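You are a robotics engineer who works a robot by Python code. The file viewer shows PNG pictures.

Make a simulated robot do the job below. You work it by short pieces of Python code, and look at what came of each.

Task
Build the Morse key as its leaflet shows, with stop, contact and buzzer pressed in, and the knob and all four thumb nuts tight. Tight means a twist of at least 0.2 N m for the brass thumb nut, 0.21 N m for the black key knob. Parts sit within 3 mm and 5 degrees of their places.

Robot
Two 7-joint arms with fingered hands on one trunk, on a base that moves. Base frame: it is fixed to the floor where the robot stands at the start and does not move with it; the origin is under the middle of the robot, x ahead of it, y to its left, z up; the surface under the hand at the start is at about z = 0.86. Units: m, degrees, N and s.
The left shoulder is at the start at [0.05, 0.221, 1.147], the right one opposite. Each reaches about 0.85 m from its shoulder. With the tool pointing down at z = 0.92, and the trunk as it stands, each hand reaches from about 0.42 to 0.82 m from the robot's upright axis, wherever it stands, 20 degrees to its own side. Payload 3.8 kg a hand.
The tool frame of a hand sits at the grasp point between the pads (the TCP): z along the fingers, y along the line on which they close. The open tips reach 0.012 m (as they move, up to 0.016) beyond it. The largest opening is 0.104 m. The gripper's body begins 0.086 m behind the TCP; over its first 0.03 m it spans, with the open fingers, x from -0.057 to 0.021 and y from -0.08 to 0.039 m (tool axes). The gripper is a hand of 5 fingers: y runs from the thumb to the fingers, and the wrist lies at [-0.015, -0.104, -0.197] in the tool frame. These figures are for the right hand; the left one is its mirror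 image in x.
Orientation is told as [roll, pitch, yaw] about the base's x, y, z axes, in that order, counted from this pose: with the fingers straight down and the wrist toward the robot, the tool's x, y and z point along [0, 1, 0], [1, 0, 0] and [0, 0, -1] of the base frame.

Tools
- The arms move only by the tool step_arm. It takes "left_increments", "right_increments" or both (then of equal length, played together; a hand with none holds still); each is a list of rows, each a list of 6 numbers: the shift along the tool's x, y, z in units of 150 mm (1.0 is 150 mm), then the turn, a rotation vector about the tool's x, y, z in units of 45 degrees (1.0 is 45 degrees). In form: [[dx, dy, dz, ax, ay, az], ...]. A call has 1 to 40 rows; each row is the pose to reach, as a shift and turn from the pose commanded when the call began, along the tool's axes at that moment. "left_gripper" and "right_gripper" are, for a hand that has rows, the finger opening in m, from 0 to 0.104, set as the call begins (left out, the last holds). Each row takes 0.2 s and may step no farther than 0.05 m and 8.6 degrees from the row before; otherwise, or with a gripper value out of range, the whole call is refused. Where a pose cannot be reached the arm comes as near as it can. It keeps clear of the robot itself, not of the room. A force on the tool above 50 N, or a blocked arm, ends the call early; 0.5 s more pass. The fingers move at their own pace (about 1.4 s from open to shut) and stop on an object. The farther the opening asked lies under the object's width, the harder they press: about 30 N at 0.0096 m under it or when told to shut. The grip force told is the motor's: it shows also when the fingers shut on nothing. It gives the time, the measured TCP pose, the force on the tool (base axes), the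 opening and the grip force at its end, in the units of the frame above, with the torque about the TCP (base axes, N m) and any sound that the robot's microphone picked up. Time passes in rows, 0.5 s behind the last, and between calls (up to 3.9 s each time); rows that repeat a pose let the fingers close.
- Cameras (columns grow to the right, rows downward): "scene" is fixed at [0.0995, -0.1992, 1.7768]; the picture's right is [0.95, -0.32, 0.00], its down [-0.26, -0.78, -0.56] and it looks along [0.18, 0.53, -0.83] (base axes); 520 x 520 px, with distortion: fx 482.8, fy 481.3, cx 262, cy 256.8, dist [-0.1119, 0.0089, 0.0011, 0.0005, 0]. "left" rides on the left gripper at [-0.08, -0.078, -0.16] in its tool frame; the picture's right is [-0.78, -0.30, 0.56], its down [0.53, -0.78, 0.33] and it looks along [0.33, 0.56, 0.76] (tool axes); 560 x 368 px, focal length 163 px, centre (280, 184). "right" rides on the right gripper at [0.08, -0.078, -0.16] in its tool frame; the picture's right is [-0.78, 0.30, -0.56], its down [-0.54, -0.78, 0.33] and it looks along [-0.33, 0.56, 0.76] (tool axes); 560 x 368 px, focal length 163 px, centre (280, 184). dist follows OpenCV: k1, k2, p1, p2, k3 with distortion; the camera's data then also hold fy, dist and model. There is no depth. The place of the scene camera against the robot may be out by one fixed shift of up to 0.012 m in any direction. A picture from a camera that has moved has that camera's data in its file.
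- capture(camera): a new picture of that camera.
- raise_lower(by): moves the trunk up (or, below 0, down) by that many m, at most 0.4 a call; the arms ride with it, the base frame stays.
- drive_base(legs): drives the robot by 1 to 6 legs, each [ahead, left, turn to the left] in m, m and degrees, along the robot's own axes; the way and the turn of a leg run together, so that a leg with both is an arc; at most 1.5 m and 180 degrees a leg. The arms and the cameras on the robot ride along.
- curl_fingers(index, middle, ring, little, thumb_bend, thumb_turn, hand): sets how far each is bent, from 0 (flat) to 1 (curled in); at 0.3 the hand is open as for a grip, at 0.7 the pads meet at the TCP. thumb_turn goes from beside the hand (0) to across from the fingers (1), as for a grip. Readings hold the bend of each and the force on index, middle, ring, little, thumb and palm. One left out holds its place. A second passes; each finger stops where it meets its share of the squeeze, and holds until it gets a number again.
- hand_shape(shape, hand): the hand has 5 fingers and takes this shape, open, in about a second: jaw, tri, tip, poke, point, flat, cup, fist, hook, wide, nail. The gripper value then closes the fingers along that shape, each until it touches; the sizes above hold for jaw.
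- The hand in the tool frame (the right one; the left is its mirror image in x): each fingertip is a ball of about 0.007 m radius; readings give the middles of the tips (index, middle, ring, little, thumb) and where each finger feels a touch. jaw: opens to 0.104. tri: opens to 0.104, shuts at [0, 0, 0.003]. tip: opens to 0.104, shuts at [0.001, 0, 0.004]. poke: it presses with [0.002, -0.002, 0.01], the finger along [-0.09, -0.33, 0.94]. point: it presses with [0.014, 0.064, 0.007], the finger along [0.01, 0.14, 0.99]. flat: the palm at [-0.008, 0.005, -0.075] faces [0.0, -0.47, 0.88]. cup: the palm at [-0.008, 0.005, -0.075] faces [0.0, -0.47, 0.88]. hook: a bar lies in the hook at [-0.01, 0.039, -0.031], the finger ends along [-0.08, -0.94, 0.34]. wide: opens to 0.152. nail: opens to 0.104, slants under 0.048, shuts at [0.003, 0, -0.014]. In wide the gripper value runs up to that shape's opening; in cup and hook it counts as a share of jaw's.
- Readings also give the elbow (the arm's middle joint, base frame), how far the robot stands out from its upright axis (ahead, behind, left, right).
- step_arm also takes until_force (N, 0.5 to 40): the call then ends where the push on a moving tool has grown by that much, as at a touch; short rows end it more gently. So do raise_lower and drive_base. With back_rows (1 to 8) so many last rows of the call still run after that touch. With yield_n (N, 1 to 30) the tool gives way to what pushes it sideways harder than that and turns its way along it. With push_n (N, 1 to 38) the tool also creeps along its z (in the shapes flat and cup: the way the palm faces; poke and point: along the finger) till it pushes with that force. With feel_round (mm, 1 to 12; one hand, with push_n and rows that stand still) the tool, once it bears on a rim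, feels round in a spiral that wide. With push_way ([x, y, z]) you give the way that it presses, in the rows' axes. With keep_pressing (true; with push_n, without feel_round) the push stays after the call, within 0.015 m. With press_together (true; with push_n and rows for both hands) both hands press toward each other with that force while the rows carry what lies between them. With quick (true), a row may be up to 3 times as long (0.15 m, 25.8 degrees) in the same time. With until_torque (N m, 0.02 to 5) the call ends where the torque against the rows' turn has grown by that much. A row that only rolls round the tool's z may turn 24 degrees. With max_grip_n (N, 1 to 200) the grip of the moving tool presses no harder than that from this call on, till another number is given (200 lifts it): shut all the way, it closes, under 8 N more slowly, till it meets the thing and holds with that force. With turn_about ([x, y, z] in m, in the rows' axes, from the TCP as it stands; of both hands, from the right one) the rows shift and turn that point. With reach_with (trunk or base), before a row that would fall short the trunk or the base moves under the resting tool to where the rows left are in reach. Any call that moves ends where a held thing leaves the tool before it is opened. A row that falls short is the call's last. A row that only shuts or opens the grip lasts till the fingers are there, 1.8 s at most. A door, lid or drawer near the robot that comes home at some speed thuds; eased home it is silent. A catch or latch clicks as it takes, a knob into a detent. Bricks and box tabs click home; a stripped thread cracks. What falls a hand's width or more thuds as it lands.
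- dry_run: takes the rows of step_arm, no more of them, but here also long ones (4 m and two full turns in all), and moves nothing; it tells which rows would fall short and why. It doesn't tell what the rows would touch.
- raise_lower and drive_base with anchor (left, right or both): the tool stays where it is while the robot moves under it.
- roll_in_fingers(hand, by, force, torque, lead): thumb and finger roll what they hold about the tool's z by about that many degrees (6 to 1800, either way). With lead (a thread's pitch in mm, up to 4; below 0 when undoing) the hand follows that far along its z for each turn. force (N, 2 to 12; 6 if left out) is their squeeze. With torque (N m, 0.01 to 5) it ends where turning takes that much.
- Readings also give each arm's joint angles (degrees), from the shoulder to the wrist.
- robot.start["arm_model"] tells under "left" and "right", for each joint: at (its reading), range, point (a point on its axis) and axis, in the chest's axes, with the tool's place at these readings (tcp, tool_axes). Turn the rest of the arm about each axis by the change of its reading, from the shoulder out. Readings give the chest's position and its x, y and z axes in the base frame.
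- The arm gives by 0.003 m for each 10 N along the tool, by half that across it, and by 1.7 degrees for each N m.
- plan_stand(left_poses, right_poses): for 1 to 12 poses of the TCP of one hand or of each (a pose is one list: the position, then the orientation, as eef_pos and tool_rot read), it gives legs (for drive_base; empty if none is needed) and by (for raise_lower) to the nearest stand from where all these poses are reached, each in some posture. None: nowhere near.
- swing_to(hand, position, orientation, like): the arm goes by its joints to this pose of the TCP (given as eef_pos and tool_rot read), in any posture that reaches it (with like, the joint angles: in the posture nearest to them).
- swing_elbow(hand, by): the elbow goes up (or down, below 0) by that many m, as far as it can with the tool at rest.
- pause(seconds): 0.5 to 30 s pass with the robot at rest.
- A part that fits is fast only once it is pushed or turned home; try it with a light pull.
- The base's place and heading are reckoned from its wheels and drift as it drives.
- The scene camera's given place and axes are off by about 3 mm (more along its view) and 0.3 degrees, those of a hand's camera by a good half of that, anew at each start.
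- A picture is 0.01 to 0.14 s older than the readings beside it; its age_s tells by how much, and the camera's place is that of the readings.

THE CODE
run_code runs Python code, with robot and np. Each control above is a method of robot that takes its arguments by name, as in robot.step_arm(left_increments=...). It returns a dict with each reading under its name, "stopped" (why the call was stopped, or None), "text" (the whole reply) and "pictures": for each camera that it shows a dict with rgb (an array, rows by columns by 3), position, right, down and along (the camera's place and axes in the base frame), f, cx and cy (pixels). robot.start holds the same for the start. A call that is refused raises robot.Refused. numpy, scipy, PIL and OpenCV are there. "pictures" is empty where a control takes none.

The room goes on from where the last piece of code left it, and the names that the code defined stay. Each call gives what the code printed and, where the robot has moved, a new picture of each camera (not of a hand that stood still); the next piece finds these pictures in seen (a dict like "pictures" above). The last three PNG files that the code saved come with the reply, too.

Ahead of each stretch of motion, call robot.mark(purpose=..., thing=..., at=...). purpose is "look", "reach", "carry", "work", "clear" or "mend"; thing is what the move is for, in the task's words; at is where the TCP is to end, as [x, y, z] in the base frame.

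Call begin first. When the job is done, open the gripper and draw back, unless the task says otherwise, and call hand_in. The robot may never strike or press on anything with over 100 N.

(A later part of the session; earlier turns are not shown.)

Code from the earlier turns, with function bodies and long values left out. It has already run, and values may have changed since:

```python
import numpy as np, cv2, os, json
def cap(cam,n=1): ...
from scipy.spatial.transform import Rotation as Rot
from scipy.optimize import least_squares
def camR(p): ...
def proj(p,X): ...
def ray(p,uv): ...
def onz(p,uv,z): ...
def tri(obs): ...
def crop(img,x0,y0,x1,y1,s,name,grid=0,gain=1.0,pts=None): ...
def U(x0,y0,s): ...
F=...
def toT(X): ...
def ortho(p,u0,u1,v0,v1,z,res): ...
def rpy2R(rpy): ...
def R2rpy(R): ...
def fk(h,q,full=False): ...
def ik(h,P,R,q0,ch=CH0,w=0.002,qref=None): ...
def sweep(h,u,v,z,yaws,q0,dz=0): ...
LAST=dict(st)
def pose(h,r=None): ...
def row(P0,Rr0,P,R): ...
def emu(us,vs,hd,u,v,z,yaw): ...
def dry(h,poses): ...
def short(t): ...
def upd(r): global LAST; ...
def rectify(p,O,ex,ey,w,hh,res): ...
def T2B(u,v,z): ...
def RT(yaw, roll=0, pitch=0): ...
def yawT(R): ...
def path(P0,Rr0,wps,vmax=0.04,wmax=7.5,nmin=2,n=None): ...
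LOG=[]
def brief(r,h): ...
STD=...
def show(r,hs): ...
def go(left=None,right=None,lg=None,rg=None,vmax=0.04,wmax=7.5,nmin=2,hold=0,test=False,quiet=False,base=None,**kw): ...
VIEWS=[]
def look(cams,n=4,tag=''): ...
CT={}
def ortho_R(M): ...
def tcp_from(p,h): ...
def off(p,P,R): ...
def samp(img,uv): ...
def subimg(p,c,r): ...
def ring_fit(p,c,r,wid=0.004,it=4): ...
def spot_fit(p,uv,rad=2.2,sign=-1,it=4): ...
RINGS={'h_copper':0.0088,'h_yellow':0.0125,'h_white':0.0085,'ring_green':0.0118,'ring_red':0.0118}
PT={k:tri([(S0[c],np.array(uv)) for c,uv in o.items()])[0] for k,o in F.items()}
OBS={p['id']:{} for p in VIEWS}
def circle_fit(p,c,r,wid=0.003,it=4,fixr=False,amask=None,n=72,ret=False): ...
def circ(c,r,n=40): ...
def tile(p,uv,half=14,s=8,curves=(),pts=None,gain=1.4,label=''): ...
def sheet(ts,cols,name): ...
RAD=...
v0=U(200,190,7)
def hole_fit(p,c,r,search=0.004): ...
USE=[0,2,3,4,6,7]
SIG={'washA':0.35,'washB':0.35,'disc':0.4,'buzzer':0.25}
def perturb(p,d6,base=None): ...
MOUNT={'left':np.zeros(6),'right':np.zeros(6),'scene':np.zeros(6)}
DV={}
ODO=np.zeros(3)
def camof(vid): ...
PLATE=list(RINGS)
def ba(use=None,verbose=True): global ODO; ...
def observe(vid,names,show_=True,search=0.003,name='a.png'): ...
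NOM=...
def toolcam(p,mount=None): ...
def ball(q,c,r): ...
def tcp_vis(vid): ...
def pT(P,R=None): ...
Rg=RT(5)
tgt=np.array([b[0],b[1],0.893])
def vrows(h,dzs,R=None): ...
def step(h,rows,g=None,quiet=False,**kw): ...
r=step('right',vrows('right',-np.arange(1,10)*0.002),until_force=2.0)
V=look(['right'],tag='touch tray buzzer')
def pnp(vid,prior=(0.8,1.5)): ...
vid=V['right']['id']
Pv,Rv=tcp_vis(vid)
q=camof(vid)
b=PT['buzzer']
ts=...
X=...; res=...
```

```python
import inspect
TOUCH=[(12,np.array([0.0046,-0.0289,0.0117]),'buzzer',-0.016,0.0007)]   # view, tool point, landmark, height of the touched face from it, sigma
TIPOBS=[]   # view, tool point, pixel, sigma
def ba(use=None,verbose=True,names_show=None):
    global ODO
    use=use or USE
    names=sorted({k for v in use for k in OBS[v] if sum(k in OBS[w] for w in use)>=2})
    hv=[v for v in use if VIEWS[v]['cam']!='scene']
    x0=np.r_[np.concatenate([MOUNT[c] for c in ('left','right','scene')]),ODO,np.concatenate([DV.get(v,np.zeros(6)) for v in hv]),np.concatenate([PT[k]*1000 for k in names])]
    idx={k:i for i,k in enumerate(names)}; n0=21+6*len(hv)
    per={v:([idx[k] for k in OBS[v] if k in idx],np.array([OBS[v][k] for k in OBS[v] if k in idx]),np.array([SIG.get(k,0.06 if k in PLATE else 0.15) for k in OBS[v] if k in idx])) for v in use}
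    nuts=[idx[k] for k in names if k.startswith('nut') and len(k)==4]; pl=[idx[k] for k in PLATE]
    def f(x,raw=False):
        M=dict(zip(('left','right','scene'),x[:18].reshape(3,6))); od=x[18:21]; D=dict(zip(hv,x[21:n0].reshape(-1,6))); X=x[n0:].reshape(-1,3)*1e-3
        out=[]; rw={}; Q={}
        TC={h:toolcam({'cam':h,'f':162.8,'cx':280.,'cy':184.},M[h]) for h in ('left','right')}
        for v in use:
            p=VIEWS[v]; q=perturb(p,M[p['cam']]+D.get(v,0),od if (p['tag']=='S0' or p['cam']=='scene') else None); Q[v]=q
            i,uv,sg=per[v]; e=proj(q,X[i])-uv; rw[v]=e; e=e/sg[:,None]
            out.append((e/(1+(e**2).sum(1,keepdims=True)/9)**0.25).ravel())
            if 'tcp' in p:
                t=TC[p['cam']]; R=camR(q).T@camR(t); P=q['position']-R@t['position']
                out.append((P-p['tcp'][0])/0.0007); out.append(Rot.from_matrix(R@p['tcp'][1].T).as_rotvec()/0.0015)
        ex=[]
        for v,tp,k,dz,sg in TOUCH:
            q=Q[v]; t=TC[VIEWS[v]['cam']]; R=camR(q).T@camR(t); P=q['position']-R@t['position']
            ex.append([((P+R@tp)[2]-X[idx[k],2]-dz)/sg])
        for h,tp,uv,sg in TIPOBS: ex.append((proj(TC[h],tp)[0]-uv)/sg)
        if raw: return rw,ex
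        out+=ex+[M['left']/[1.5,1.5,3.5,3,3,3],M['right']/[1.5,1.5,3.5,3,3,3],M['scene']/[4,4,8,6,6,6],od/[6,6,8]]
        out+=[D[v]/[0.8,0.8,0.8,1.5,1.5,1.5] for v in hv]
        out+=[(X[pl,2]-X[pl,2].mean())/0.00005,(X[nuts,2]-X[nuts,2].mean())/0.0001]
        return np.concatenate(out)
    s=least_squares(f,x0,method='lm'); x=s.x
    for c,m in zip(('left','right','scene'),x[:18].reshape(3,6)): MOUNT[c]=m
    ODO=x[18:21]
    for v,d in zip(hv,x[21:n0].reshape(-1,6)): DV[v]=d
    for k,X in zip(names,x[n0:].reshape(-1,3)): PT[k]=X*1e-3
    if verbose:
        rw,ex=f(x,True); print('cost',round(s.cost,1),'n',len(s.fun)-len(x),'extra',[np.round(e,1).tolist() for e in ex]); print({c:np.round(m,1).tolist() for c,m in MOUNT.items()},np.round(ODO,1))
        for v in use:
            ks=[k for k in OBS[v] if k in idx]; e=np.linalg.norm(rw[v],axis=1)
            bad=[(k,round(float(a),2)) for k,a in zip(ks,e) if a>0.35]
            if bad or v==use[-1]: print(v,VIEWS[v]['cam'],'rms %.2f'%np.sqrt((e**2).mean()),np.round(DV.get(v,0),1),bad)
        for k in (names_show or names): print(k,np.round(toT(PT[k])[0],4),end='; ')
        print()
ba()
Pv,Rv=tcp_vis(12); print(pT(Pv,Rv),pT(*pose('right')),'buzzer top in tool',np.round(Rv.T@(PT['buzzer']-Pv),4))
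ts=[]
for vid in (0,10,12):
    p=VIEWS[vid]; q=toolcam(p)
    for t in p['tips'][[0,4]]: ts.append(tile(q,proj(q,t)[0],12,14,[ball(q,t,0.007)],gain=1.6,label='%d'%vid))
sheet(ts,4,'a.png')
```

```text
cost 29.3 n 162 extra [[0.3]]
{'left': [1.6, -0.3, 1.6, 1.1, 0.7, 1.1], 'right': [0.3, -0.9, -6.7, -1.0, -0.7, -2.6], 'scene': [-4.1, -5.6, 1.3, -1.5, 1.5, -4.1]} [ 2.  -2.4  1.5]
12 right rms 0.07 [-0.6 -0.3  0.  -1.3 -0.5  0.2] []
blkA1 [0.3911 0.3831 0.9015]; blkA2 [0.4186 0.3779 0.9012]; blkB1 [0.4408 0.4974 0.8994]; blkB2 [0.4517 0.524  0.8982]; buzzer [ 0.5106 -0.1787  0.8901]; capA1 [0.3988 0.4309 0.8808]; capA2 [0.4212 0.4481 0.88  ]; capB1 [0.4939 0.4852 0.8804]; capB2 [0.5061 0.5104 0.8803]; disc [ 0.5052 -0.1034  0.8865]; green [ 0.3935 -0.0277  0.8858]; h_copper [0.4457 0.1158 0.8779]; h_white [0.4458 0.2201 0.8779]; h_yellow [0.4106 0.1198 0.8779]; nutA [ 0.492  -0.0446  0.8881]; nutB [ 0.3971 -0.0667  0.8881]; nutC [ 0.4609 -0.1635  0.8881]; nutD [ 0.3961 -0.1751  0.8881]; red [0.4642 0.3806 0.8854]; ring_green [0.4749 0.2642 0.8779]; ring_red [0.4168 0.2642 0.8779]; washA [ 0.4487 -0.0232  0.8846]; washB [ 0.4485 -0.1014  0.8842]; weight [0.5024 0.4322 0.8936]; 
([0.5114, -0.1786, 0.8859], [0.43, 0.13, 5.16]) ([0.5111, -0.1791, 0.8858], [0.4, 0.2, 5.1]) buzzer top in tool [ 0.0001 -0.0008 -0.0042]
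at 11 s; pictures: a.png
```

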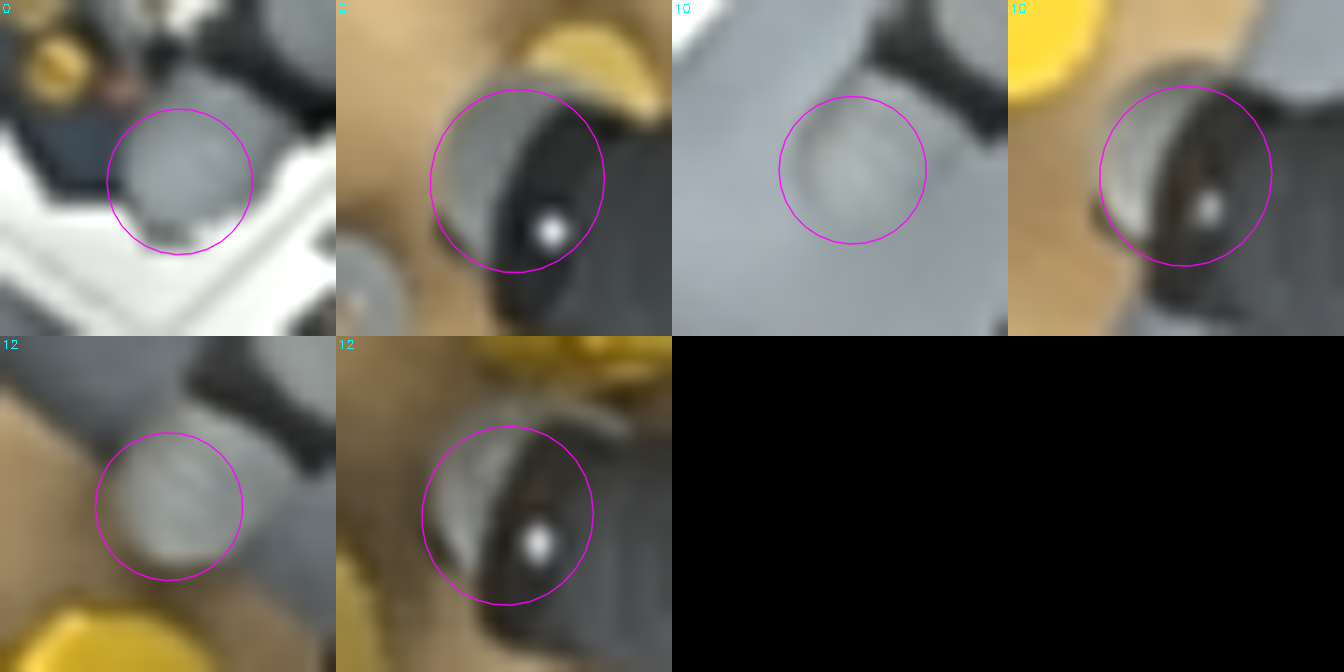

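```python
r=step('right',vrows('right',[0.0025]))
r=step('right',[[0]*6]*2,g=0.0,max_grip_n=22)
print(r['right_fingertips'])
V=look(['right'],tag='grip buzzer')
crop(V['right']['rgb'],240,175,320,250,12,'a.png',10,1.4)
```

```text
right uvz=[ 0.511  -0.1786  0.8891] rot=[0.4 0.1 5.1] F=[0.3, -0.3, 0.5] Tq=[-0.02, 0.02, -0.03] w=0.0346 grip=0.0 ff=[0.0, 0.0, 0.0, 0.0, 0.0, 0.0] q= [83.4, 58.8, -80.8, 94.3, -113.8, 53.3, -152.1]
t 11.8 stopped: None {"right joints allow a turn about the tool's z of": [140.0, -10.0]} []
right uvz=[ 0.5108 -0.1786  0.8896] rot=[0.4 0.1 5.1] F=[-0.5, 0.5, 0.8] Tq=[-0.02, -0.02, -0.01] w=0.0160 grip=22.2 ff=[20.4, 0.0, 0.0, 0.0, 20.9, 0.0] q= [83.4, 58.8, -80.8, 94.3, -113.7, 53.4, -152.1]
t 13.5 stopped: None {'left_mean force': [0.04, -0.04, -0.04], 'right_mean force': [-0.33, -0.09, 0.14], 'right_touch': [[-0.0004, 0.0097, 0.004], None, None, None, [0.0017, -0.0141, 0.0026]], "right joints allow a turn about the tool's z of": [140.0, -10.0]} []
[[0.0001, 0.0132, 0.0041], [-0.0085, -0.0023, -0.0544], [-0.0249, -0.0077, -0.0619], [-0.0361, -0.0082, -0.0666], [0.0001, -0.0187, 0.0034]]
at 14 s; pictures: scene, right, a.png
```

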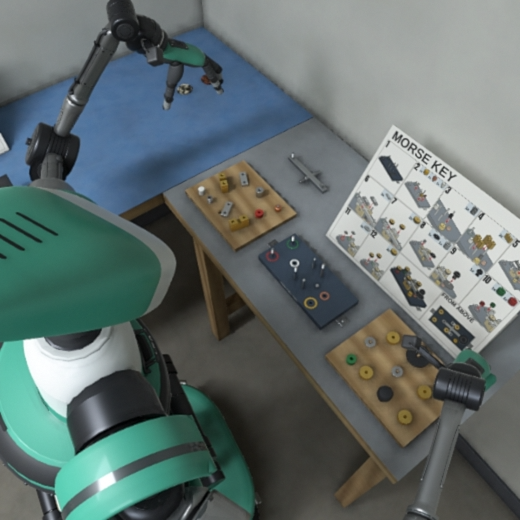

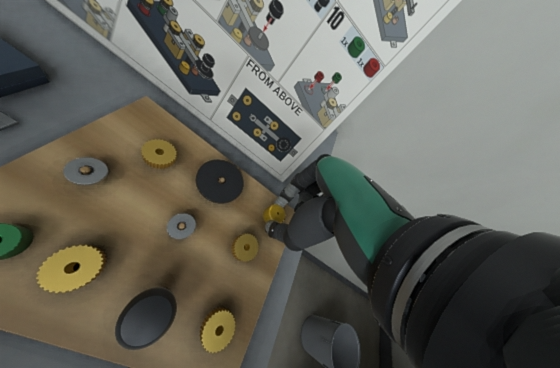

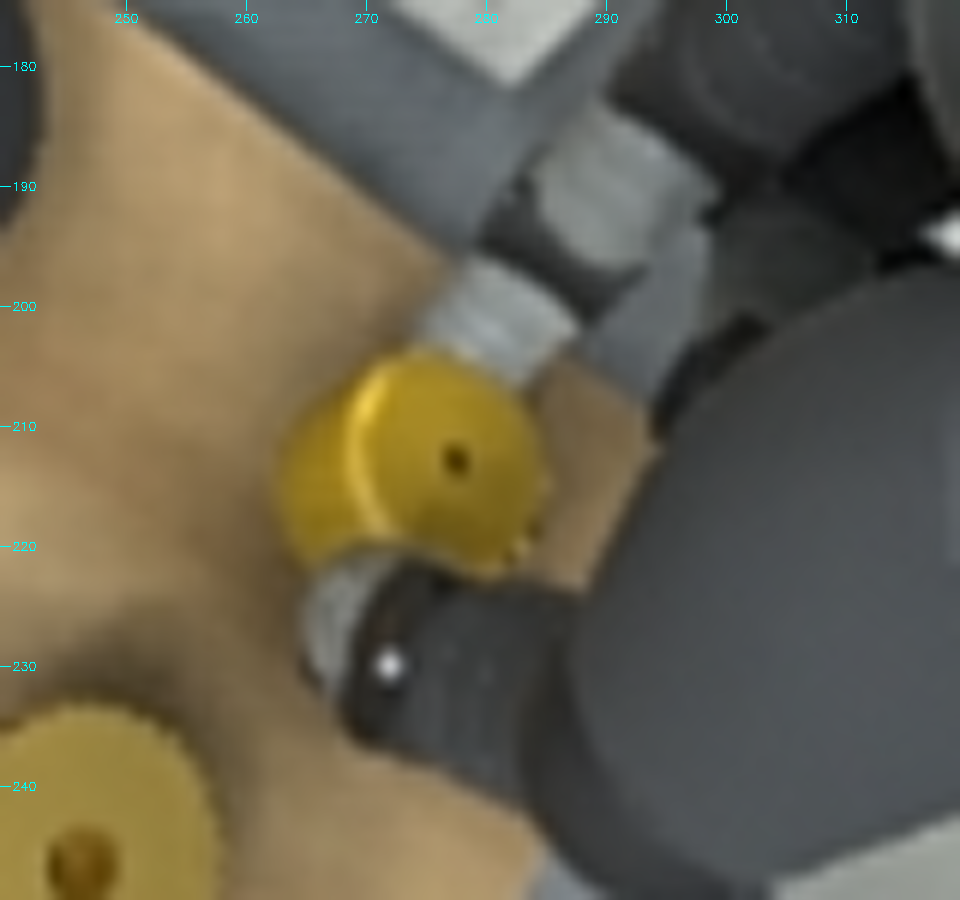

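```python
vid=V['right']['id']; TR=['nutA','nutB','nutC','nutD','washA','washB','disc']
observe(vid,TR,False); pnp(vid); observe(vid,TR,False,0.002); pnp(vid)
q=camof(vid); uvb,cb,_=hole_fit(q,PT['buzzer'],0.0012,0.002)
Pv,Rv=tcp_vis(vid); HB=Rv.T@(cb-Pv); print(uvb,pT(cb),pT(PT['buzzer']),'in tool',np.round(HB,4),pT(Pv,Rv))
GRIPV=vid
# buzzer top ends 0.016 over the plate; hover 0.022 higher
Rg=Rv
hole=PT['h_yellow']; end=hole+[0,0,0.016]-Rg@HB
robot.mark(purpose='carry',thing='buzzer',at=end.tolist())
r=step('right',vrows('right',[0.004,0.010,0.018]))
hov=end+[0,0,0.024]
P0=Pv+[0,0,0.018]
r=go(right=[(P0+[0,0,0.045],Rg),(hov+[0,0,0.045],Rg),(hov,Rg)],vmax=0.035,base={'right':(P0,Rv)})
V=look(['right','scene','left'],tag='buzzer over hole')
crop(V['right']['rgb'],120,110,330,280,5.5,'a.png',10,1.5)
print(r['right_touch'])
```

```text
pnp 13 [-1.26  0.01  1.4  -0.22  0.73  0.94] {'nutA': 0.17, 'nutB': 0.31, 'nutC': 0.07, 'nutD': 0.15, 'washA': 0.31, 'washB': 0.11, 'disc': 0.07}
pnp 13 [-1.28  0.03  1.41 -0.21  0.81  0.95] {'nutA': 0.19, 'nutB': 0.41, 'nutC': 0.06, 'nutD': 0.19, 'washA': 0.34, 'washB': 0.11, 'disc': 0.08}
[277.58595678 212.99252058] [0.5119, -0.1788, 0.8901] [0.5106, -0.1787, 0.8901] in tool [-0.0003  0.0005 -0.0012] ([0.5114, -0.1786, 0.8889], [0.31, 0.06, 5.14])
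right uvz=[ 0.5098 -0.1804  0.9053] rot=[0.4 0.1 5.1] F=[0.4, 0.8, 0.3] Tq=[0.01, -0.02, -0.01] w=0.0160 grip=21.8 ff=[20.7, 0.0, 0.0, 0.0, 20.7, 0.0] q= [84.8, 59.2, -79.8, 94.9, -112.4, 55.3, -152.7]
t 14.9 stopped: None {'right_touch': [[0.0, 0.0102, 0.0036], None, None, None, [0.0005, -0.014, 0.0032]], "right joints allow a turn about the tool's z of": [150.0, -10.0]} []
right uvz=[0.4095 0.1218 0.9162] rot=[0.4 0.1 5.1] F=[-0.2, -0.4, -0.1] Tq=[0.0, 0.04, 0.01] w=0.0161 grip=22.0 ff=[20.6, 0.0, 0.1, 0.1, 20.6, 0.1] q= [88.1, 28.3, -86.2, 115.6, -133.8, 82.4, -104.5]
t 17.9 stopped: None {'right_touch': [[0.0, 0.0097, 0.0036], None, None, None, [0.0001, -0.0138, 0.0024]], "right joints allow a turn about the tool's z of": [310.0, -50.0]} []
[[0.0, 0.0097, 0.0036], None, None, None, [0.0001, -0.0138, 0.0024]]
at 18 s; pictures: scene, right, a.png
```

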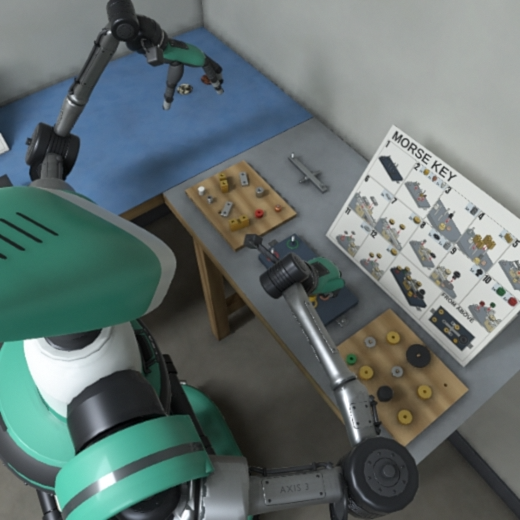

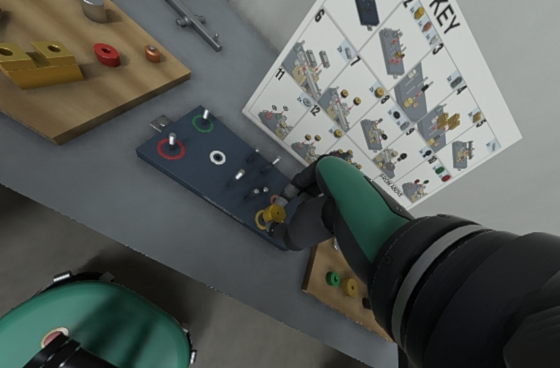

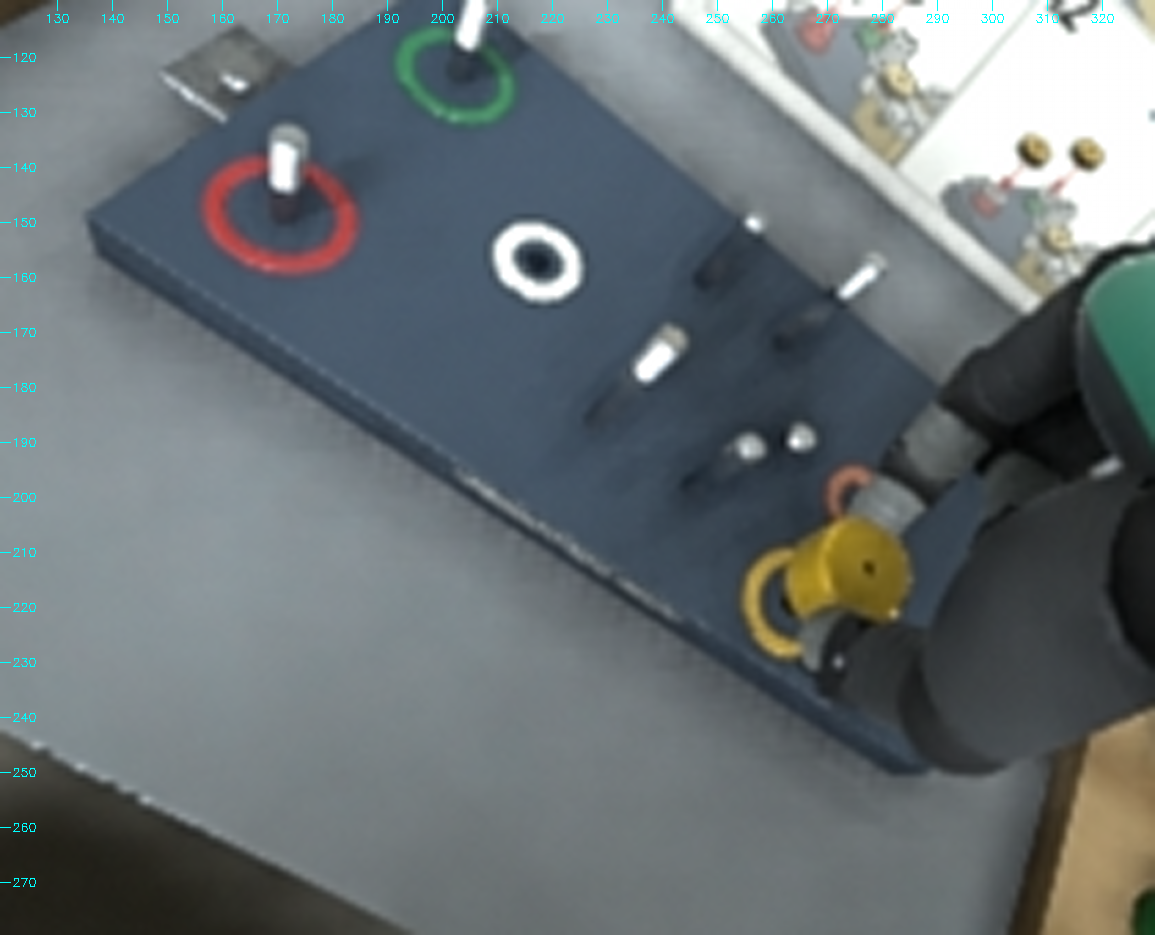

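```python
vid=V['right']['id']
observe(vid,['h_white','ring_green','ring_red','red','blkA1','blkA2'],True,0.004); 
p=VIEWS[vid]
for k in ['blkA1','blkA2']: OBS[vid].pop(k,None)
pnp(vid); observe(vid,['h_white','ring_green','ring_red','red'],True,0.003); pnp(vid)
q=camof(vid); Pv,Rv=tcp_vis(vid); print(pT(Pv,Rv),pT(*pose('right')))
top=Pv+Rv@HB; uvb2,cb2,_=hole_fit(q,top,0.0012,0.002); print(uvb,uvb2,pT(cb2),pT(PT['h_yellow']))
ts=[]
for v_,c_ in [(12,PT['buzzer']),(GRIPV,cb),(vid,cb2)]:
    qq=camof(v_); cv=[proj(qq,circ(c_-[0,0,0.001],0.012)),proj(qq,circ(c_-[0,0,0.016],0.012))]
    if v_==vid: cv+=[proj(qq,circ(PT['h_yellow'],0.012)),proj(qq,circ(PT['h_copper'],0.0082))]
    ts.append(tile(qq,(270,213),20,11,cv,gain=1.6,label=str(v_)))
for v_ in (12,GRIPV,vid): ts.append(tile(camof(v_),(270,213),20,11,gain=1.6,label=str(v_)))
sheet(ts,3,'b.png')
crop(V['left']['rgb'],490,50,560,130,12,'c.png',10,1.8)
```

```text
pnp 14 [-1.47 -0.63  1.48 -0.66 -0.31  0.14] {'h_white': 0.01, 'ring_green': 0.04, 'ring_red': 0.03, 'red': 0.08}
pnp 14 [-1.47 -0.63  1.48 -0.66 -0.32  0.11] {'h_white': 0.01, 'ring_green': 0.04, 'ring_red': 0.03, 'red': 0.08}
([0.4096, 0.1221, 0.9158], [0.37, 0.06, 5.06]) ([0.4095, 0.1218, 0.9162], [0.4, 0.1, 5.1])
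[277.58595678 212.99252058] [277.54101709 212.85844122] [0.4102, 0.122, 0.917] [0.4106, 0.1198, 0.8779]
at 18 s; pictures: a.png, b.png, c.png
```

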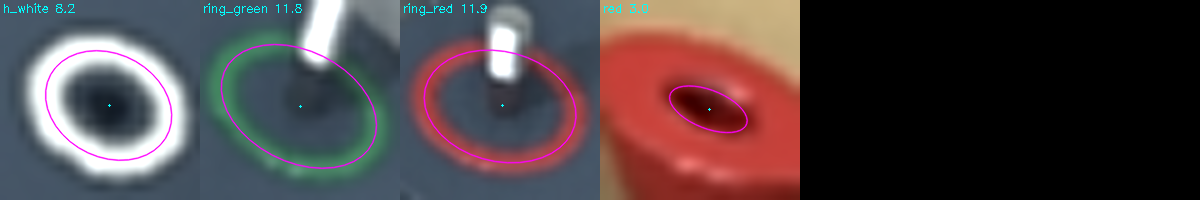

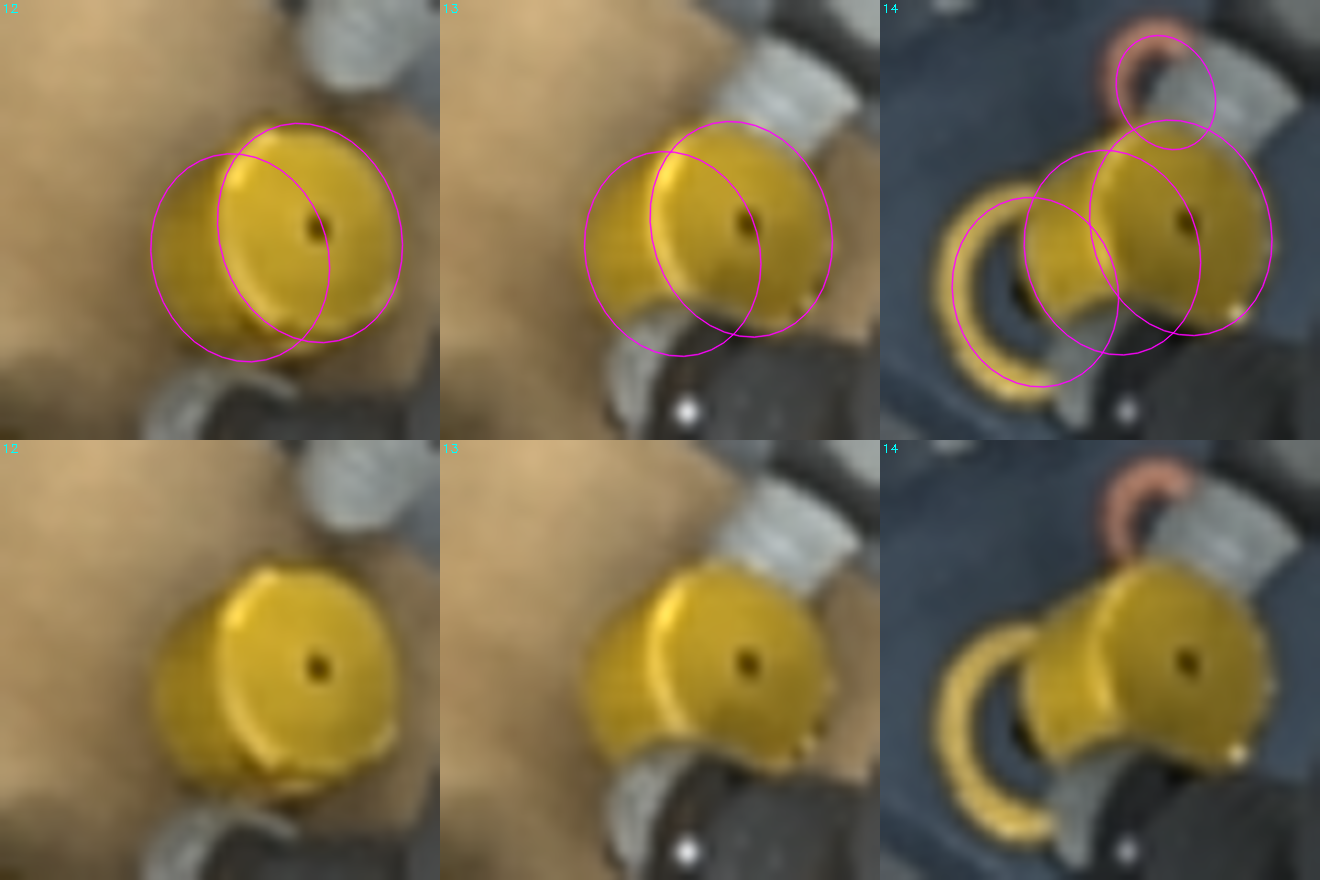

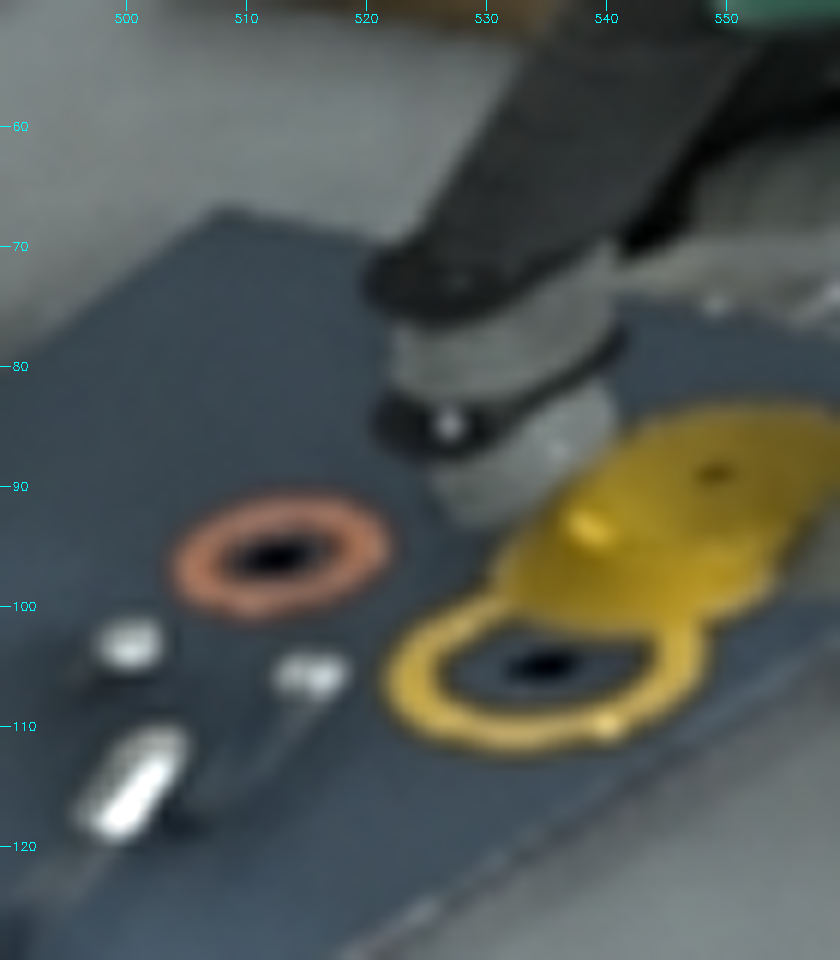

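```python
RCOL={'h_copper':(0.0082,(170,110,85)),'h_yellow':(0.0118,(190,160,70)),'h_white':(0.0082,(215,215,215)),'ring_green':(0.012,(60,120,80)),'ring_red':(0.012,(150,60,60))}
def ring_part(p,c,r,wid=0.0045,it=4,amask=None,ret=False):
    """ring of known radius, partly hidden: uses only rays where plate shows on both sides of the ring"""
    c=np.array(c,float); n=72; a=np.linspace(0,2*np.pi,n,endpoint=False); D=np.c_[np.cos(a),np.sin(a),0*a]
    for i in range(it):
        d=np.linspace(-wid,wid,33); X=c+(r+d)[None,:,None]*D[:,None,:]
        im,o=subimg(p,c,r+wid); uv=proj(p,X.reshape(-1,3)).reshape(n,33,2); S=samp(im,uv-o)
        def plate(s): return (s[...,2]>s[...,0]+4)&(s.mean(-1)<105)
        ok=plate(S[:,-2])&(plate(S[:,1])|(S[:,1].mean(-1)<45))
        if amask is not None: ok&=amask(proj(p,c+r*D))
        if ok.sum()<8: return None,c,0
        bg=np.median(S[ok][:,-2],0); fg=np.median(S[ok][:,14:19].reshape(-1,3),0)
        w=(S-bg)@(fg-bg)/np.sum((fg-bg)**2); pk=w[:,10:23].max(1); ok&=(pk>0.7)&(pk<1.4)
        w=np.clip(w-0.3,0,1.2); dd=(w*d).sum(1)/np.maximum(w.sum(1),1e-6)
        A=D[ok,:2]; b=dd[ok]; wt=np.ones(len(b))
        if len(b)<8: return None,c,0
        for k in range(8):
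            x=np.linalg.lstsq(A*wt[:,None],b*wt,rcond=None)[0]; e=A@x-b; wt=1/np.sqrt(1+(e/max(1e-4,1.5*np.median(abs(e))))**4)
        c[:2]+=x
    return proj(p,c)[0],c,ok.sum()/n
q=camof(14)
for k in RCOL:
    uv,c,fr=ring_part(q,PT[k],RCOL[k][0]); print(k,None if uv is None else np.round(uv-proj(q,PT[k])[0],2),np.round((toT(c)-toT(PT[k]))[0]*1000,2),fr)
lv=V['left']['id']; observe(lv,list(RINGS),False,0.004); ql=camof(lv)
OBS[lv].pop('h_yellow'); pnp(lv); ql=camof(lv)
uvl,cl,_=hole_fit(ql,onz(ql,(549,89),0.917)[0],0.0012,0.002)
X,res=tri([(q,uvb2),(ql,uvl)]); print(pT(X),res,pT(cl))
ts=[tile(q,proj(q,PT[k])[0],14,10,[proj(q,circ(PT[k],RCOL[k][0]))],label=k) for k in RCOL]
sheet(ts,5,'a.png')
```

```text
h_copper [ 0.28 -0.16] [ 0.53 -0.31  0.  ] 0.3055555555555556
h_yellow [0.02 0.07] [-0.06 -0.08  0.  ] 0.3055555555555556
h_white [-0.   -0.03] [0.04 0.03 0.  ] 1.0
ring_green [ 0.11 -0.05] [ 0.19 -0.04  0.  ] 0.7638888888888888
ring_red [ 0.05 -0.03] [ 0.07 -0.01  0.  ] 0.8611111111111112
pnp 16 [ 0.51  0.12 -0.4  -0.09  1.44  1.39] {'h_copper': 0.02, 'h_white': 0.06, 'ring_green': 0.07, 'ring_red': 0.12}
[0.41, 0.1221, 0.9173] [array([ 0.04, -0.02]), array([-0.  ,  0.03])] [0.4101, 0.1218, 0.917]
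at 18 s; pictures: a.png
```

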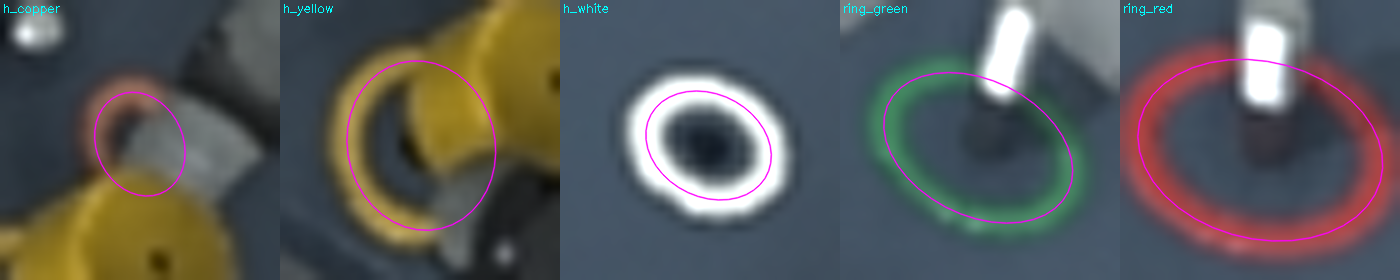

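```python
def shift(h,d,n=None,g=None,**kw):
    d=np.array(d,float); R=pose(h)[1]; n=n or max(2,int(np.ceil(np.linalg.norm(d)/0.012)))
    f=(1-np.cos(np.pi*np.arange(1,n+1)/n))/2
    return step(h,[list(np.r_[R.T@(d*x)/0.15,0,0,0]) for x in f],g,**kw)
def locate(p,rings=None,extra=(),verbose=True,prior=(1.0,1.5)):
    """camera pose of a new view from the plate's rings (and further landmarks)"""
    vid=p['id']; OBS[vid]={}
    for it in range(3):
        q=camof(vid); o={}
        for k in (rings if rings is not None else RCOL):
            uv0=proj(q,PT[k])[0]
            if not(10<uv0[0]<550 and 10<uv0[1]<358): continue
            uv,c,fr=ring_part(q,PT[k],RCOL[k][0])
            if uv is not None and fr>(0.45 if it==0 else 0.25): o[k]=uv
        OBS[vid]=o
        if len(extra): observe(vid,extra,False,0.003)
        if len(OBS[vid]): pnp_(vid,prior,verbose and it==2)
    return camof(vid)
def pnp_(vid,prior,verbose):
    p=VIEWS[vid]; ks=[k for k in OBS[vid] if k in PT]; X=np.array([PT[k] for k in ks]); uv=np.array([OBS[vid][k] for k in ks]); sg=np.array([SIG.get(k,0.08 if k in PLATE else 0.15) for k in ks])
    t=toolcam(p)
    def f(d):
        q=perturb(p,MOUNT[p['cam']]+d); e=(proj(q,X)-uv)/sg[:,None]
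        R=camR(q).T@camR(t); P=q['position']-R@t['position']
        return np.r_[(e/(1+(e**2).sum(1,keepdims=True)/4)**0.35).ravel(),d[:3]/prior[0],d[3:]/prior[1],(P-p['tcp'][0])/0.0006,Rot.from_matrix(R@p['tcp'][1].T).as_rotvec()/0.0015]
    s=least_squares(f,DV.get(vid,np.zeros(6))); DV[vid]=s.x
    e=np.linalg.norm(proj(camof(vid),X)-uv,axis=1)
    if verbose: print('pnp',vid,p['cam'],np.round(s.x,1),dict(zip(ks,np.round(e,2).tolist())))
d=PT['h_yellow']-X; d[2]=-0.012
r=shift('right',d,3)
V=look(['right','left'],tag='buzzer low')
q=locate(V['right']); ql=locate(V['left'],['h_white','ring_green','ring_red','h_copper'])
Pv,Rv=tcp_vis(V['right']['id']); uvb2,cb2,_=hole_fit(q,Pv+Rv@HB,0.0012,0.002); uvl,cl,_=hole_fit(ql,cb2,0.0012,0.002)
X,res=tri([(q,uvb2),(ql,uvl)]); print(pT(Pv,Rv),pT(X),res,pT(cb2),pT(PT['h_yellow']))
sheet([tile(q,(270,213),20,11,gain=1.6),tile(ql,(538,100),20,11,gain=1.8)],2,'a.png')
```

```text
right uvz=[0.4107 0.1176 0.9039] rot=[0.4 0.1 5.1] F=[-0.1, 0.3, 0.3] Tq=[0.0, 0.01, -0.01] w=0.0161 grip=21.8 ff=[20.7, 0.1, 0.0, 0.0, 20.6, 0.1] q= [87.2, 29.0, -87.2, 115.5, -135.1, 81.1, -104.5]
t 18.8 stopped: None {'right_touch': [[-0.0002, 0.0106, 0.0042], None, None, None, [0.0, -0.0141, 0.0031]], "right joints allow a turn about the tool's z of": [300.0, -50.0]} []
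pnp 17 right [-0.6  1.1  1.8 -0.7 -0.3  0.8] {'h_copper': 0.12, 'h_yellow': 0.04, 'h_white': 0.05, 'ring_green': 0.03, 'ring_red': 0.05}
pnp 18 left [ 1.4  1.3 -0.1  2.2  0.7  0.1] {'h_white': 0.06, 'ring_green': 0.01, 'h_copper': 0.06}
([0.4109, 0.1179, 0.9046], [0.4, 0.08, 5.16]) [0.4113, 0.118, 0.9063] [array([ 0.04, -0.02]), array([-0.  ,  0.03])] [0.4115, 0.1178, 0.9058] [0.4106, 0.1198, 0.8779]
at 19 s; pictures: scene, right, a.png
```

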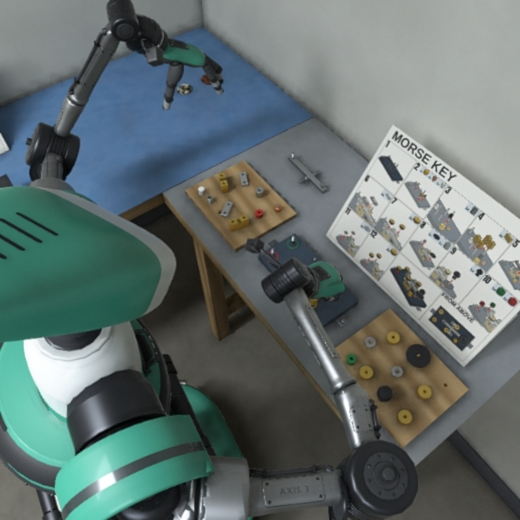

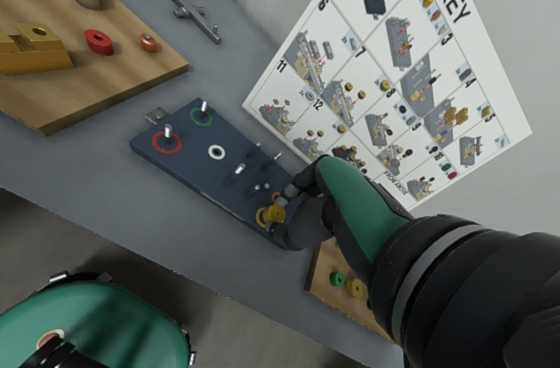

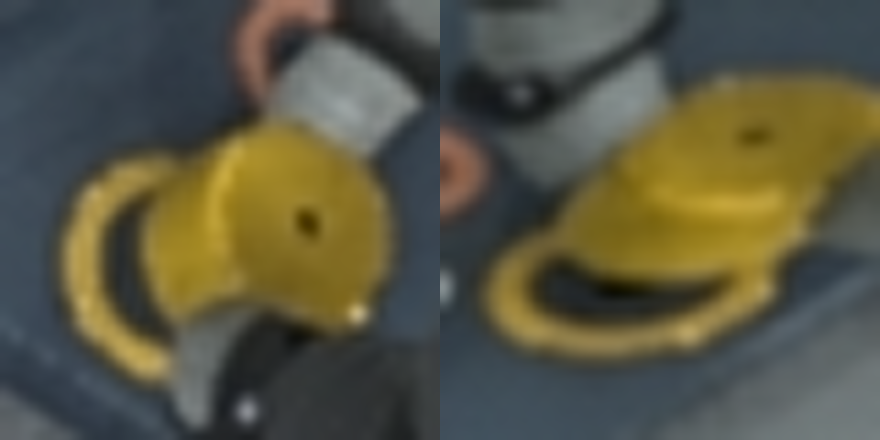

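```python
CMD={'right':tcp_vis(V['right']['id']),'left':pose('left')}
def _track(h,rows,r):
    P,R=CMD[h]; a=np.array(rows[-1])
    if r['stopped'] is None: CMD[h]=(P+R@a[:3]*0.15,R@Rot.from_rotvec(np.radians(a[3:]*45)).as_matrix())
    else:
        Pm,Rm=pose(h,r); pts=np.array([P]+[P+R@np.array(x[:3])*0.15 for x in rows]); best=None
        for i in range(len(pts)-1):
            d=pts[i+1]-pts[i]; t=0 if d@d<1e-12 else np.clip((Pm-pts[i])@d/(d@d),0,1); c=pts[i]+t*d
            if best is None or np.linalg.norm(c-Pm)<best[0]: best=(np.linalg.norm(c-Pm),c)
        CMD[h]=(best[1],R if np.abs(np.array(rows)[:,3:]).max()<1e-3 else Rm)
def send(a,quiet=False,**kw):
    r=robot.step_arm(**a,**kw)
    global LAST
    LAST={k:v for k,v in r.items() if k!='pictures'}; LOG.append(r['text'])
    hs=[h for h in ('left','right') if h+'_increments' in a]
    for h in hs: _track(h,a[h+'_increments'],r)
    if not quiet:
        show(r,hs)
        for h in hs: print('   meas-cmd mm',np.round((toT(pose(h)[0])-toT(CMD[h][0]))[0]*1000,1))
    return r
def show(r,hs):
    for h in hs: print(brief(r,h),'q=',np.round(r[h+'_joint angles']).astype(int).tolist())
    ex={k:v for k,v in r.items() if k not in STD and not k.startswith('stopped in') and 'joints allow' not in k and not any(k==hh+'_'+s for hh in ('left','right') for s in ('eef_pos','tool_rot','wrist_force','torque','width','gripper_force','shape','bend','finger forces','fingertips','joint angles','elbow'))}
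    lines=[l for l in r['text'].split('\n') if l.split(':')[0] not in r]
    print('   t',r.get('t'),'stopped:',r['stopped'],ex,lines)
def step(h,rows,g=None,quiet=False,**kw):
    a={h+'_increments':rows}
    if g is not None: a[h+'_gripper']=g
    return send(a,quiet,**kw)
def go(left=None,right=None,lg=None,rg=None,vmax=0.035,wmax=7.5,nmin=2,hold=0,test=False,quiet=False,**kw):
    W={h:w for h,w in (('left',left),('right',right)) if w is not None}
    N=max(len(path(*CMD[h],w,vmax,wmax,nmin)) for h,w in W.items()); a={}
    for h,w in W.items():
        ps=path(*CMD[h],w,vmax,wmax,n=N); ps+=[ps[-1]]*hold
        a[h+'_increments']=[row(*CMD[h],P,R) for P,R in ps]
    if test:
        t=robot.dry_run(**a)['text']; print(N,'rows:',[l for l in t.split('\n') if 'fingertips' not in l]); return
    if lg is not None: a['left_gripper']=lg
    if rg is not None: a['right_gripper']=rg
    return send(a,quiet,**kw)
def line(h,pts,g=None,R=None,**kw):
    """rows through the given TCP places (base frame)"""
    return step(h,[row(*CMD[h],np.array(P),CMD[h][1] if R is None else R) for P in pts],g,**kw)
Z=np.array([0,0,1.0])
P=CMD['right'][0]+np.r_[(PT['h_yellow']-X)[:2],0]
r=line('right',[P-Z*0.001,P-Z*0.002]+[P-Z*(0.002+0.002*i) for i in range(1,8)],until_force=4)
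V=look(['right','left'],tag='buzzer touch')
q=locate(V['right']); ql=locate(V['left'],['h_white','ring_green','ring_red','h_copper'])
Pv,Rv=tcp_vis(V['right']['id']); uvb2,cb2,_=hole_fit(q,Pv+Rv@HB,0.0012,0.002); uvl,cl,_=hole_fit(ql,cb2,0.0012,0.002)
X,res=tri([(q,uvb2),(ql,uvl)]); print(pT(Pv,Rv),pT(X),res,uvb2,pT(PT['h_yellow']))
sheet([tile(q,(270,213),20,11,gain=1.6),tile(ql,(538,100),20,11,gain=1.8)],2,'a.png')
```

```text
right uvz=[0.4103 0.1195 0.9002] rot=[0.4 0.1 5.1] F=[0.7, -1.1, -0.1] Tq=[0.01, 0.03, -0.02] w=0.0160 grip=21.5 ff=[20.8, 0.1, 0.0, 0.0, 20.7, 0.0] q= [87, 29, -88, 115, -136, 81, -104]
   t 20.5 stopped: stopped in row 6 (right hand): the force on the tool changed by as much as was asked; the commanded pose now lies on the row's line, as far along as the tool got {'right_touch': [[0.0003, 0.0092, 0.0038], None, None, None, [0.0002, -0.0137, 0.0033]]} []
   meas-cmd mm [ 0.  -0.2  0. ]
pnp 19 right [-0.2  0.1  0.6 -0.4 -0.4  0.3] {'h_white': 0.08, 'ring_green': 0.03, 'ring_red': 0.07}
pnp 20 left [ 1.3  1.3 -0.2  2.4  0.8  0.5] {'h_white': 0.05, 'ring_green': 0.07}
([0.4102, 0.1202, 0.8996], [0.36, 0.1, 5.14]) [0.4111, 0.1198, 0.9] [array([-0.16,  0.06]), array([ 0.01, -0.13])] [277.60666535 212.82110564] [0.4106, 0.1198, 0.8779]
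at 21 s; pictures: scene, right, a.png
```

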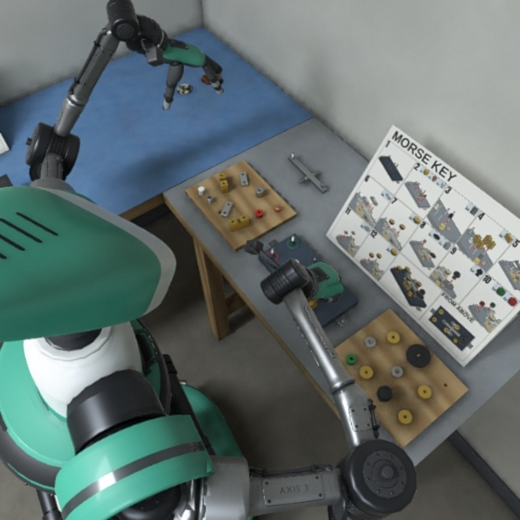

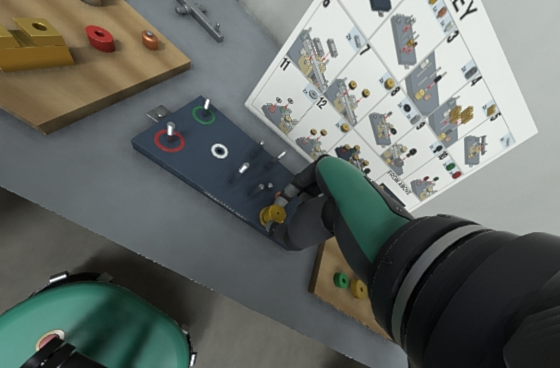

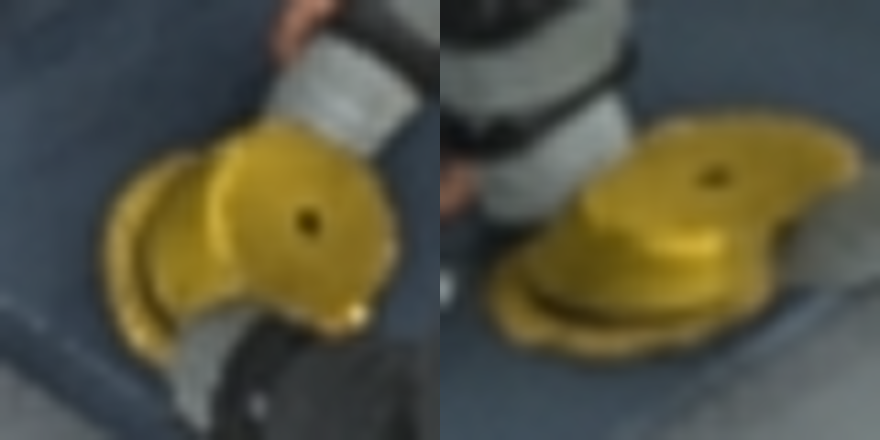

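```python
robot.mark(purpose='work',thing='buzzer',at=(CMD['right'][0]-Z*0.007).tolist())
def press(h,f,n=4,**kw):
    r=step(h,[[0]*6]*n,push_n=f,**kw)
    P,R=CMD[h]; Pm=pose(h)[0]; CMD[h]=(np.r_[P[:2],Pm[2]],R)
    return r
r=press('right',15,5)
print(r['text'][-900:])
V=look(['right','left'],tag='buzzer pressed')
q=locate(V['right']); ql=locate(V['left'],['h_white','ring_green','ring_red','h_copper'])
Pv,Rv=tcp_vis(V['right']['id']); uvb2,cb2,_=hole_fit(q,Pv+Rv@HB,0.0012,0.002); uvl,cl,_=hole_fit(ql,cb2,0.0012,0.002)
X,res=tri([(q,uvb2),(ql,uvl)]); print(pT(Pv,Rv),pT(X),res,uvb2,pT(PT['h_yellow']))
sheet([tile(q,(270,213),20,11,gain=1.6),tile(ql,(538,100),20,11,gain=1.8)],2,'a.png')
```

```text
right uvz=[0.4102 0.1202 0.8916] rot=[ 0.5 -0.4  5.1] F=[-0.7, -3.1, 16.4] Tq=[0.0, 0.01, 0.05] w=0.0161 grip=22.4 ff=[21.5, 0.0, 0.1, 0.0, 23.9, 0.0] q= [86, 29, -88, 115, -137, 80, -104]
   t 21.7 stopped: None {'left_mean force': [-0.27, -0.1, 0.05], 'right_mean force': [-0.56, -1.59, 8.4], 'right_touch': [[0.0001, 0.0095, 0.0035], None, None, None, [-0.0001, -0.0142, 0.003]], 'heard': 'snap'} []
   meas-cmd mm [-0.1  0.4 -8.6]
rce: [-0.56, -1.59, 8.4]
right_torque: [0.0, 0.01, 0.05]
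right_width: 0.0161
right_gripper_force: 22.4
right_shape: tip
right_bend: [0.65, 1.0, 1.0, 1.0, 0.62, 1.0]
right_finger forces: [21.5, 0.0, 0.1, 0.0, 23.9, 0.0]
right_fingertips: [[0.0009, 0.0124, 0.0044], [-0.0082, -0.002, -0.059], [-0.0248, -0.0057, -0.0655], [-0.0373, -0.0057, -0.0711], [0.0002, -0.0184, 0.0029]]
right_touch: [[0.0001, 0.0095, 0.0035], -, -, -, [-0.0001, -0.0142, 0.003]]
right_joint angles: [85.9, 28.7, -88.5, 114.9, -137.4, 79.8, -103.6]
right_elbow: [0.2715, -0.1474, 1.0904]
right joints allow a turn about the tool's z of: [300.0, -50.0]
trunk travel left (down, up): [-0.225, 0.231]
robot x, y, heading: [-0.0988, 0.1279, 9.9]
stands out: [0.51, 0.391, 0.571, 0.387]
chest position: [-0.0879, 0.1323, 1.1525]
chest axes: [[0.9757, 0.1692, -0.1394], [-0.1708, 0.9853, 0.0004], [0.1374, 0.0234, 0.9902]]
heard: snap
pnp 21 right [-0.1 -1.   1.  -0.3  0.6  0.3] {'h_white': 0.05, 'ring_green': 0.18, 'ring_red': 0.04}
pnp 22 left [ 0.7  1.2 -0.9  1.7  0.   0.2] {'h_white': 0.01, 'ring_green': 0.05}
([0.4104, 0.1198, 0.8912], [0.49, -0.38, 5.13]) [0.4108, 0.1191, 0.8933] [array([-0.1 ,  0.04]), array([ 0.01, -0.08])] [278.30487709 213.02367798] [0.4106, 0.1198, 0.8779]
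at 22 s; pictures: scene, right, a.png
```

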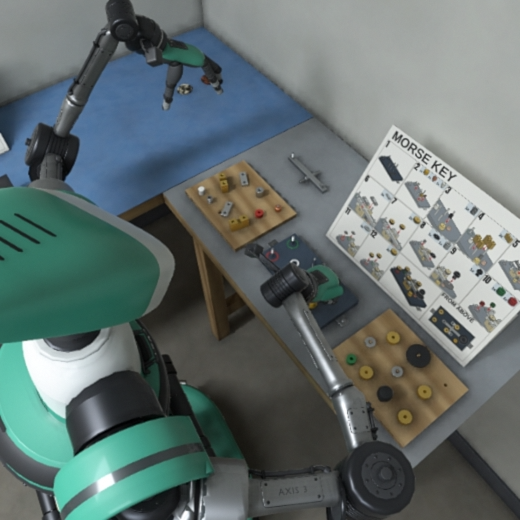

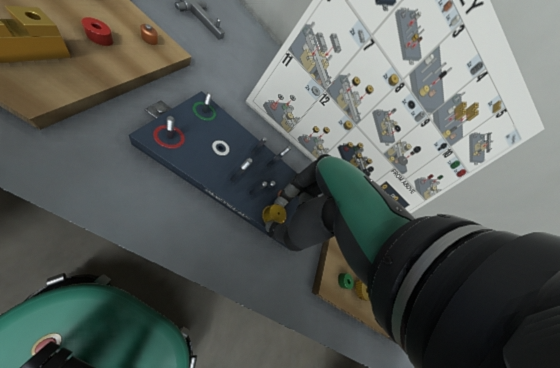

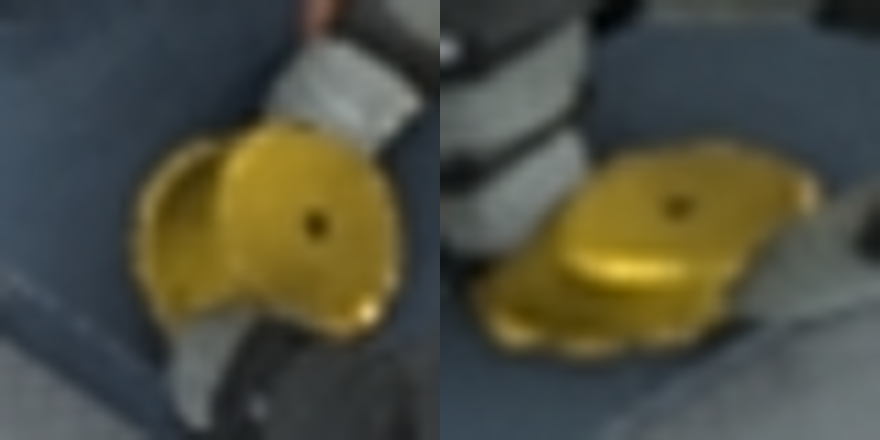

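```python
P=CMD['right'][0].copy()
r=line('right',[P+Z*0.001,P+Z*0.0015,P+Z*0.0015,P+Z*0.0015])
```

```text
right uvz=[0.41   0.1202 0.8918] rot=[ 0.5 -0.4  5.1] F=[0.6, -2.5, 12.0] Tq=[0.02, 0.02, 0.0] w=0.0160 grip=21.9 ff=[22.0, 0.1, 0.0, 0.0, 22.9, 0.0] q= [86, 29, -88, 115, -137, 80, -104]
   t 22.6 stopped: None {'left_mean force': [-0.07, -0.08, 0.15], 'right_mean force': [-0.15, -2.31, 11.72], 'right_touch': [[0.0001, 0.0099, 0.0046], None, None, None, [0.0004, -0.0144, 0.0032]]} []
   meas-cmd mm [-0.3  0.5 -1.3]
at 23 s; pictures: scene
```

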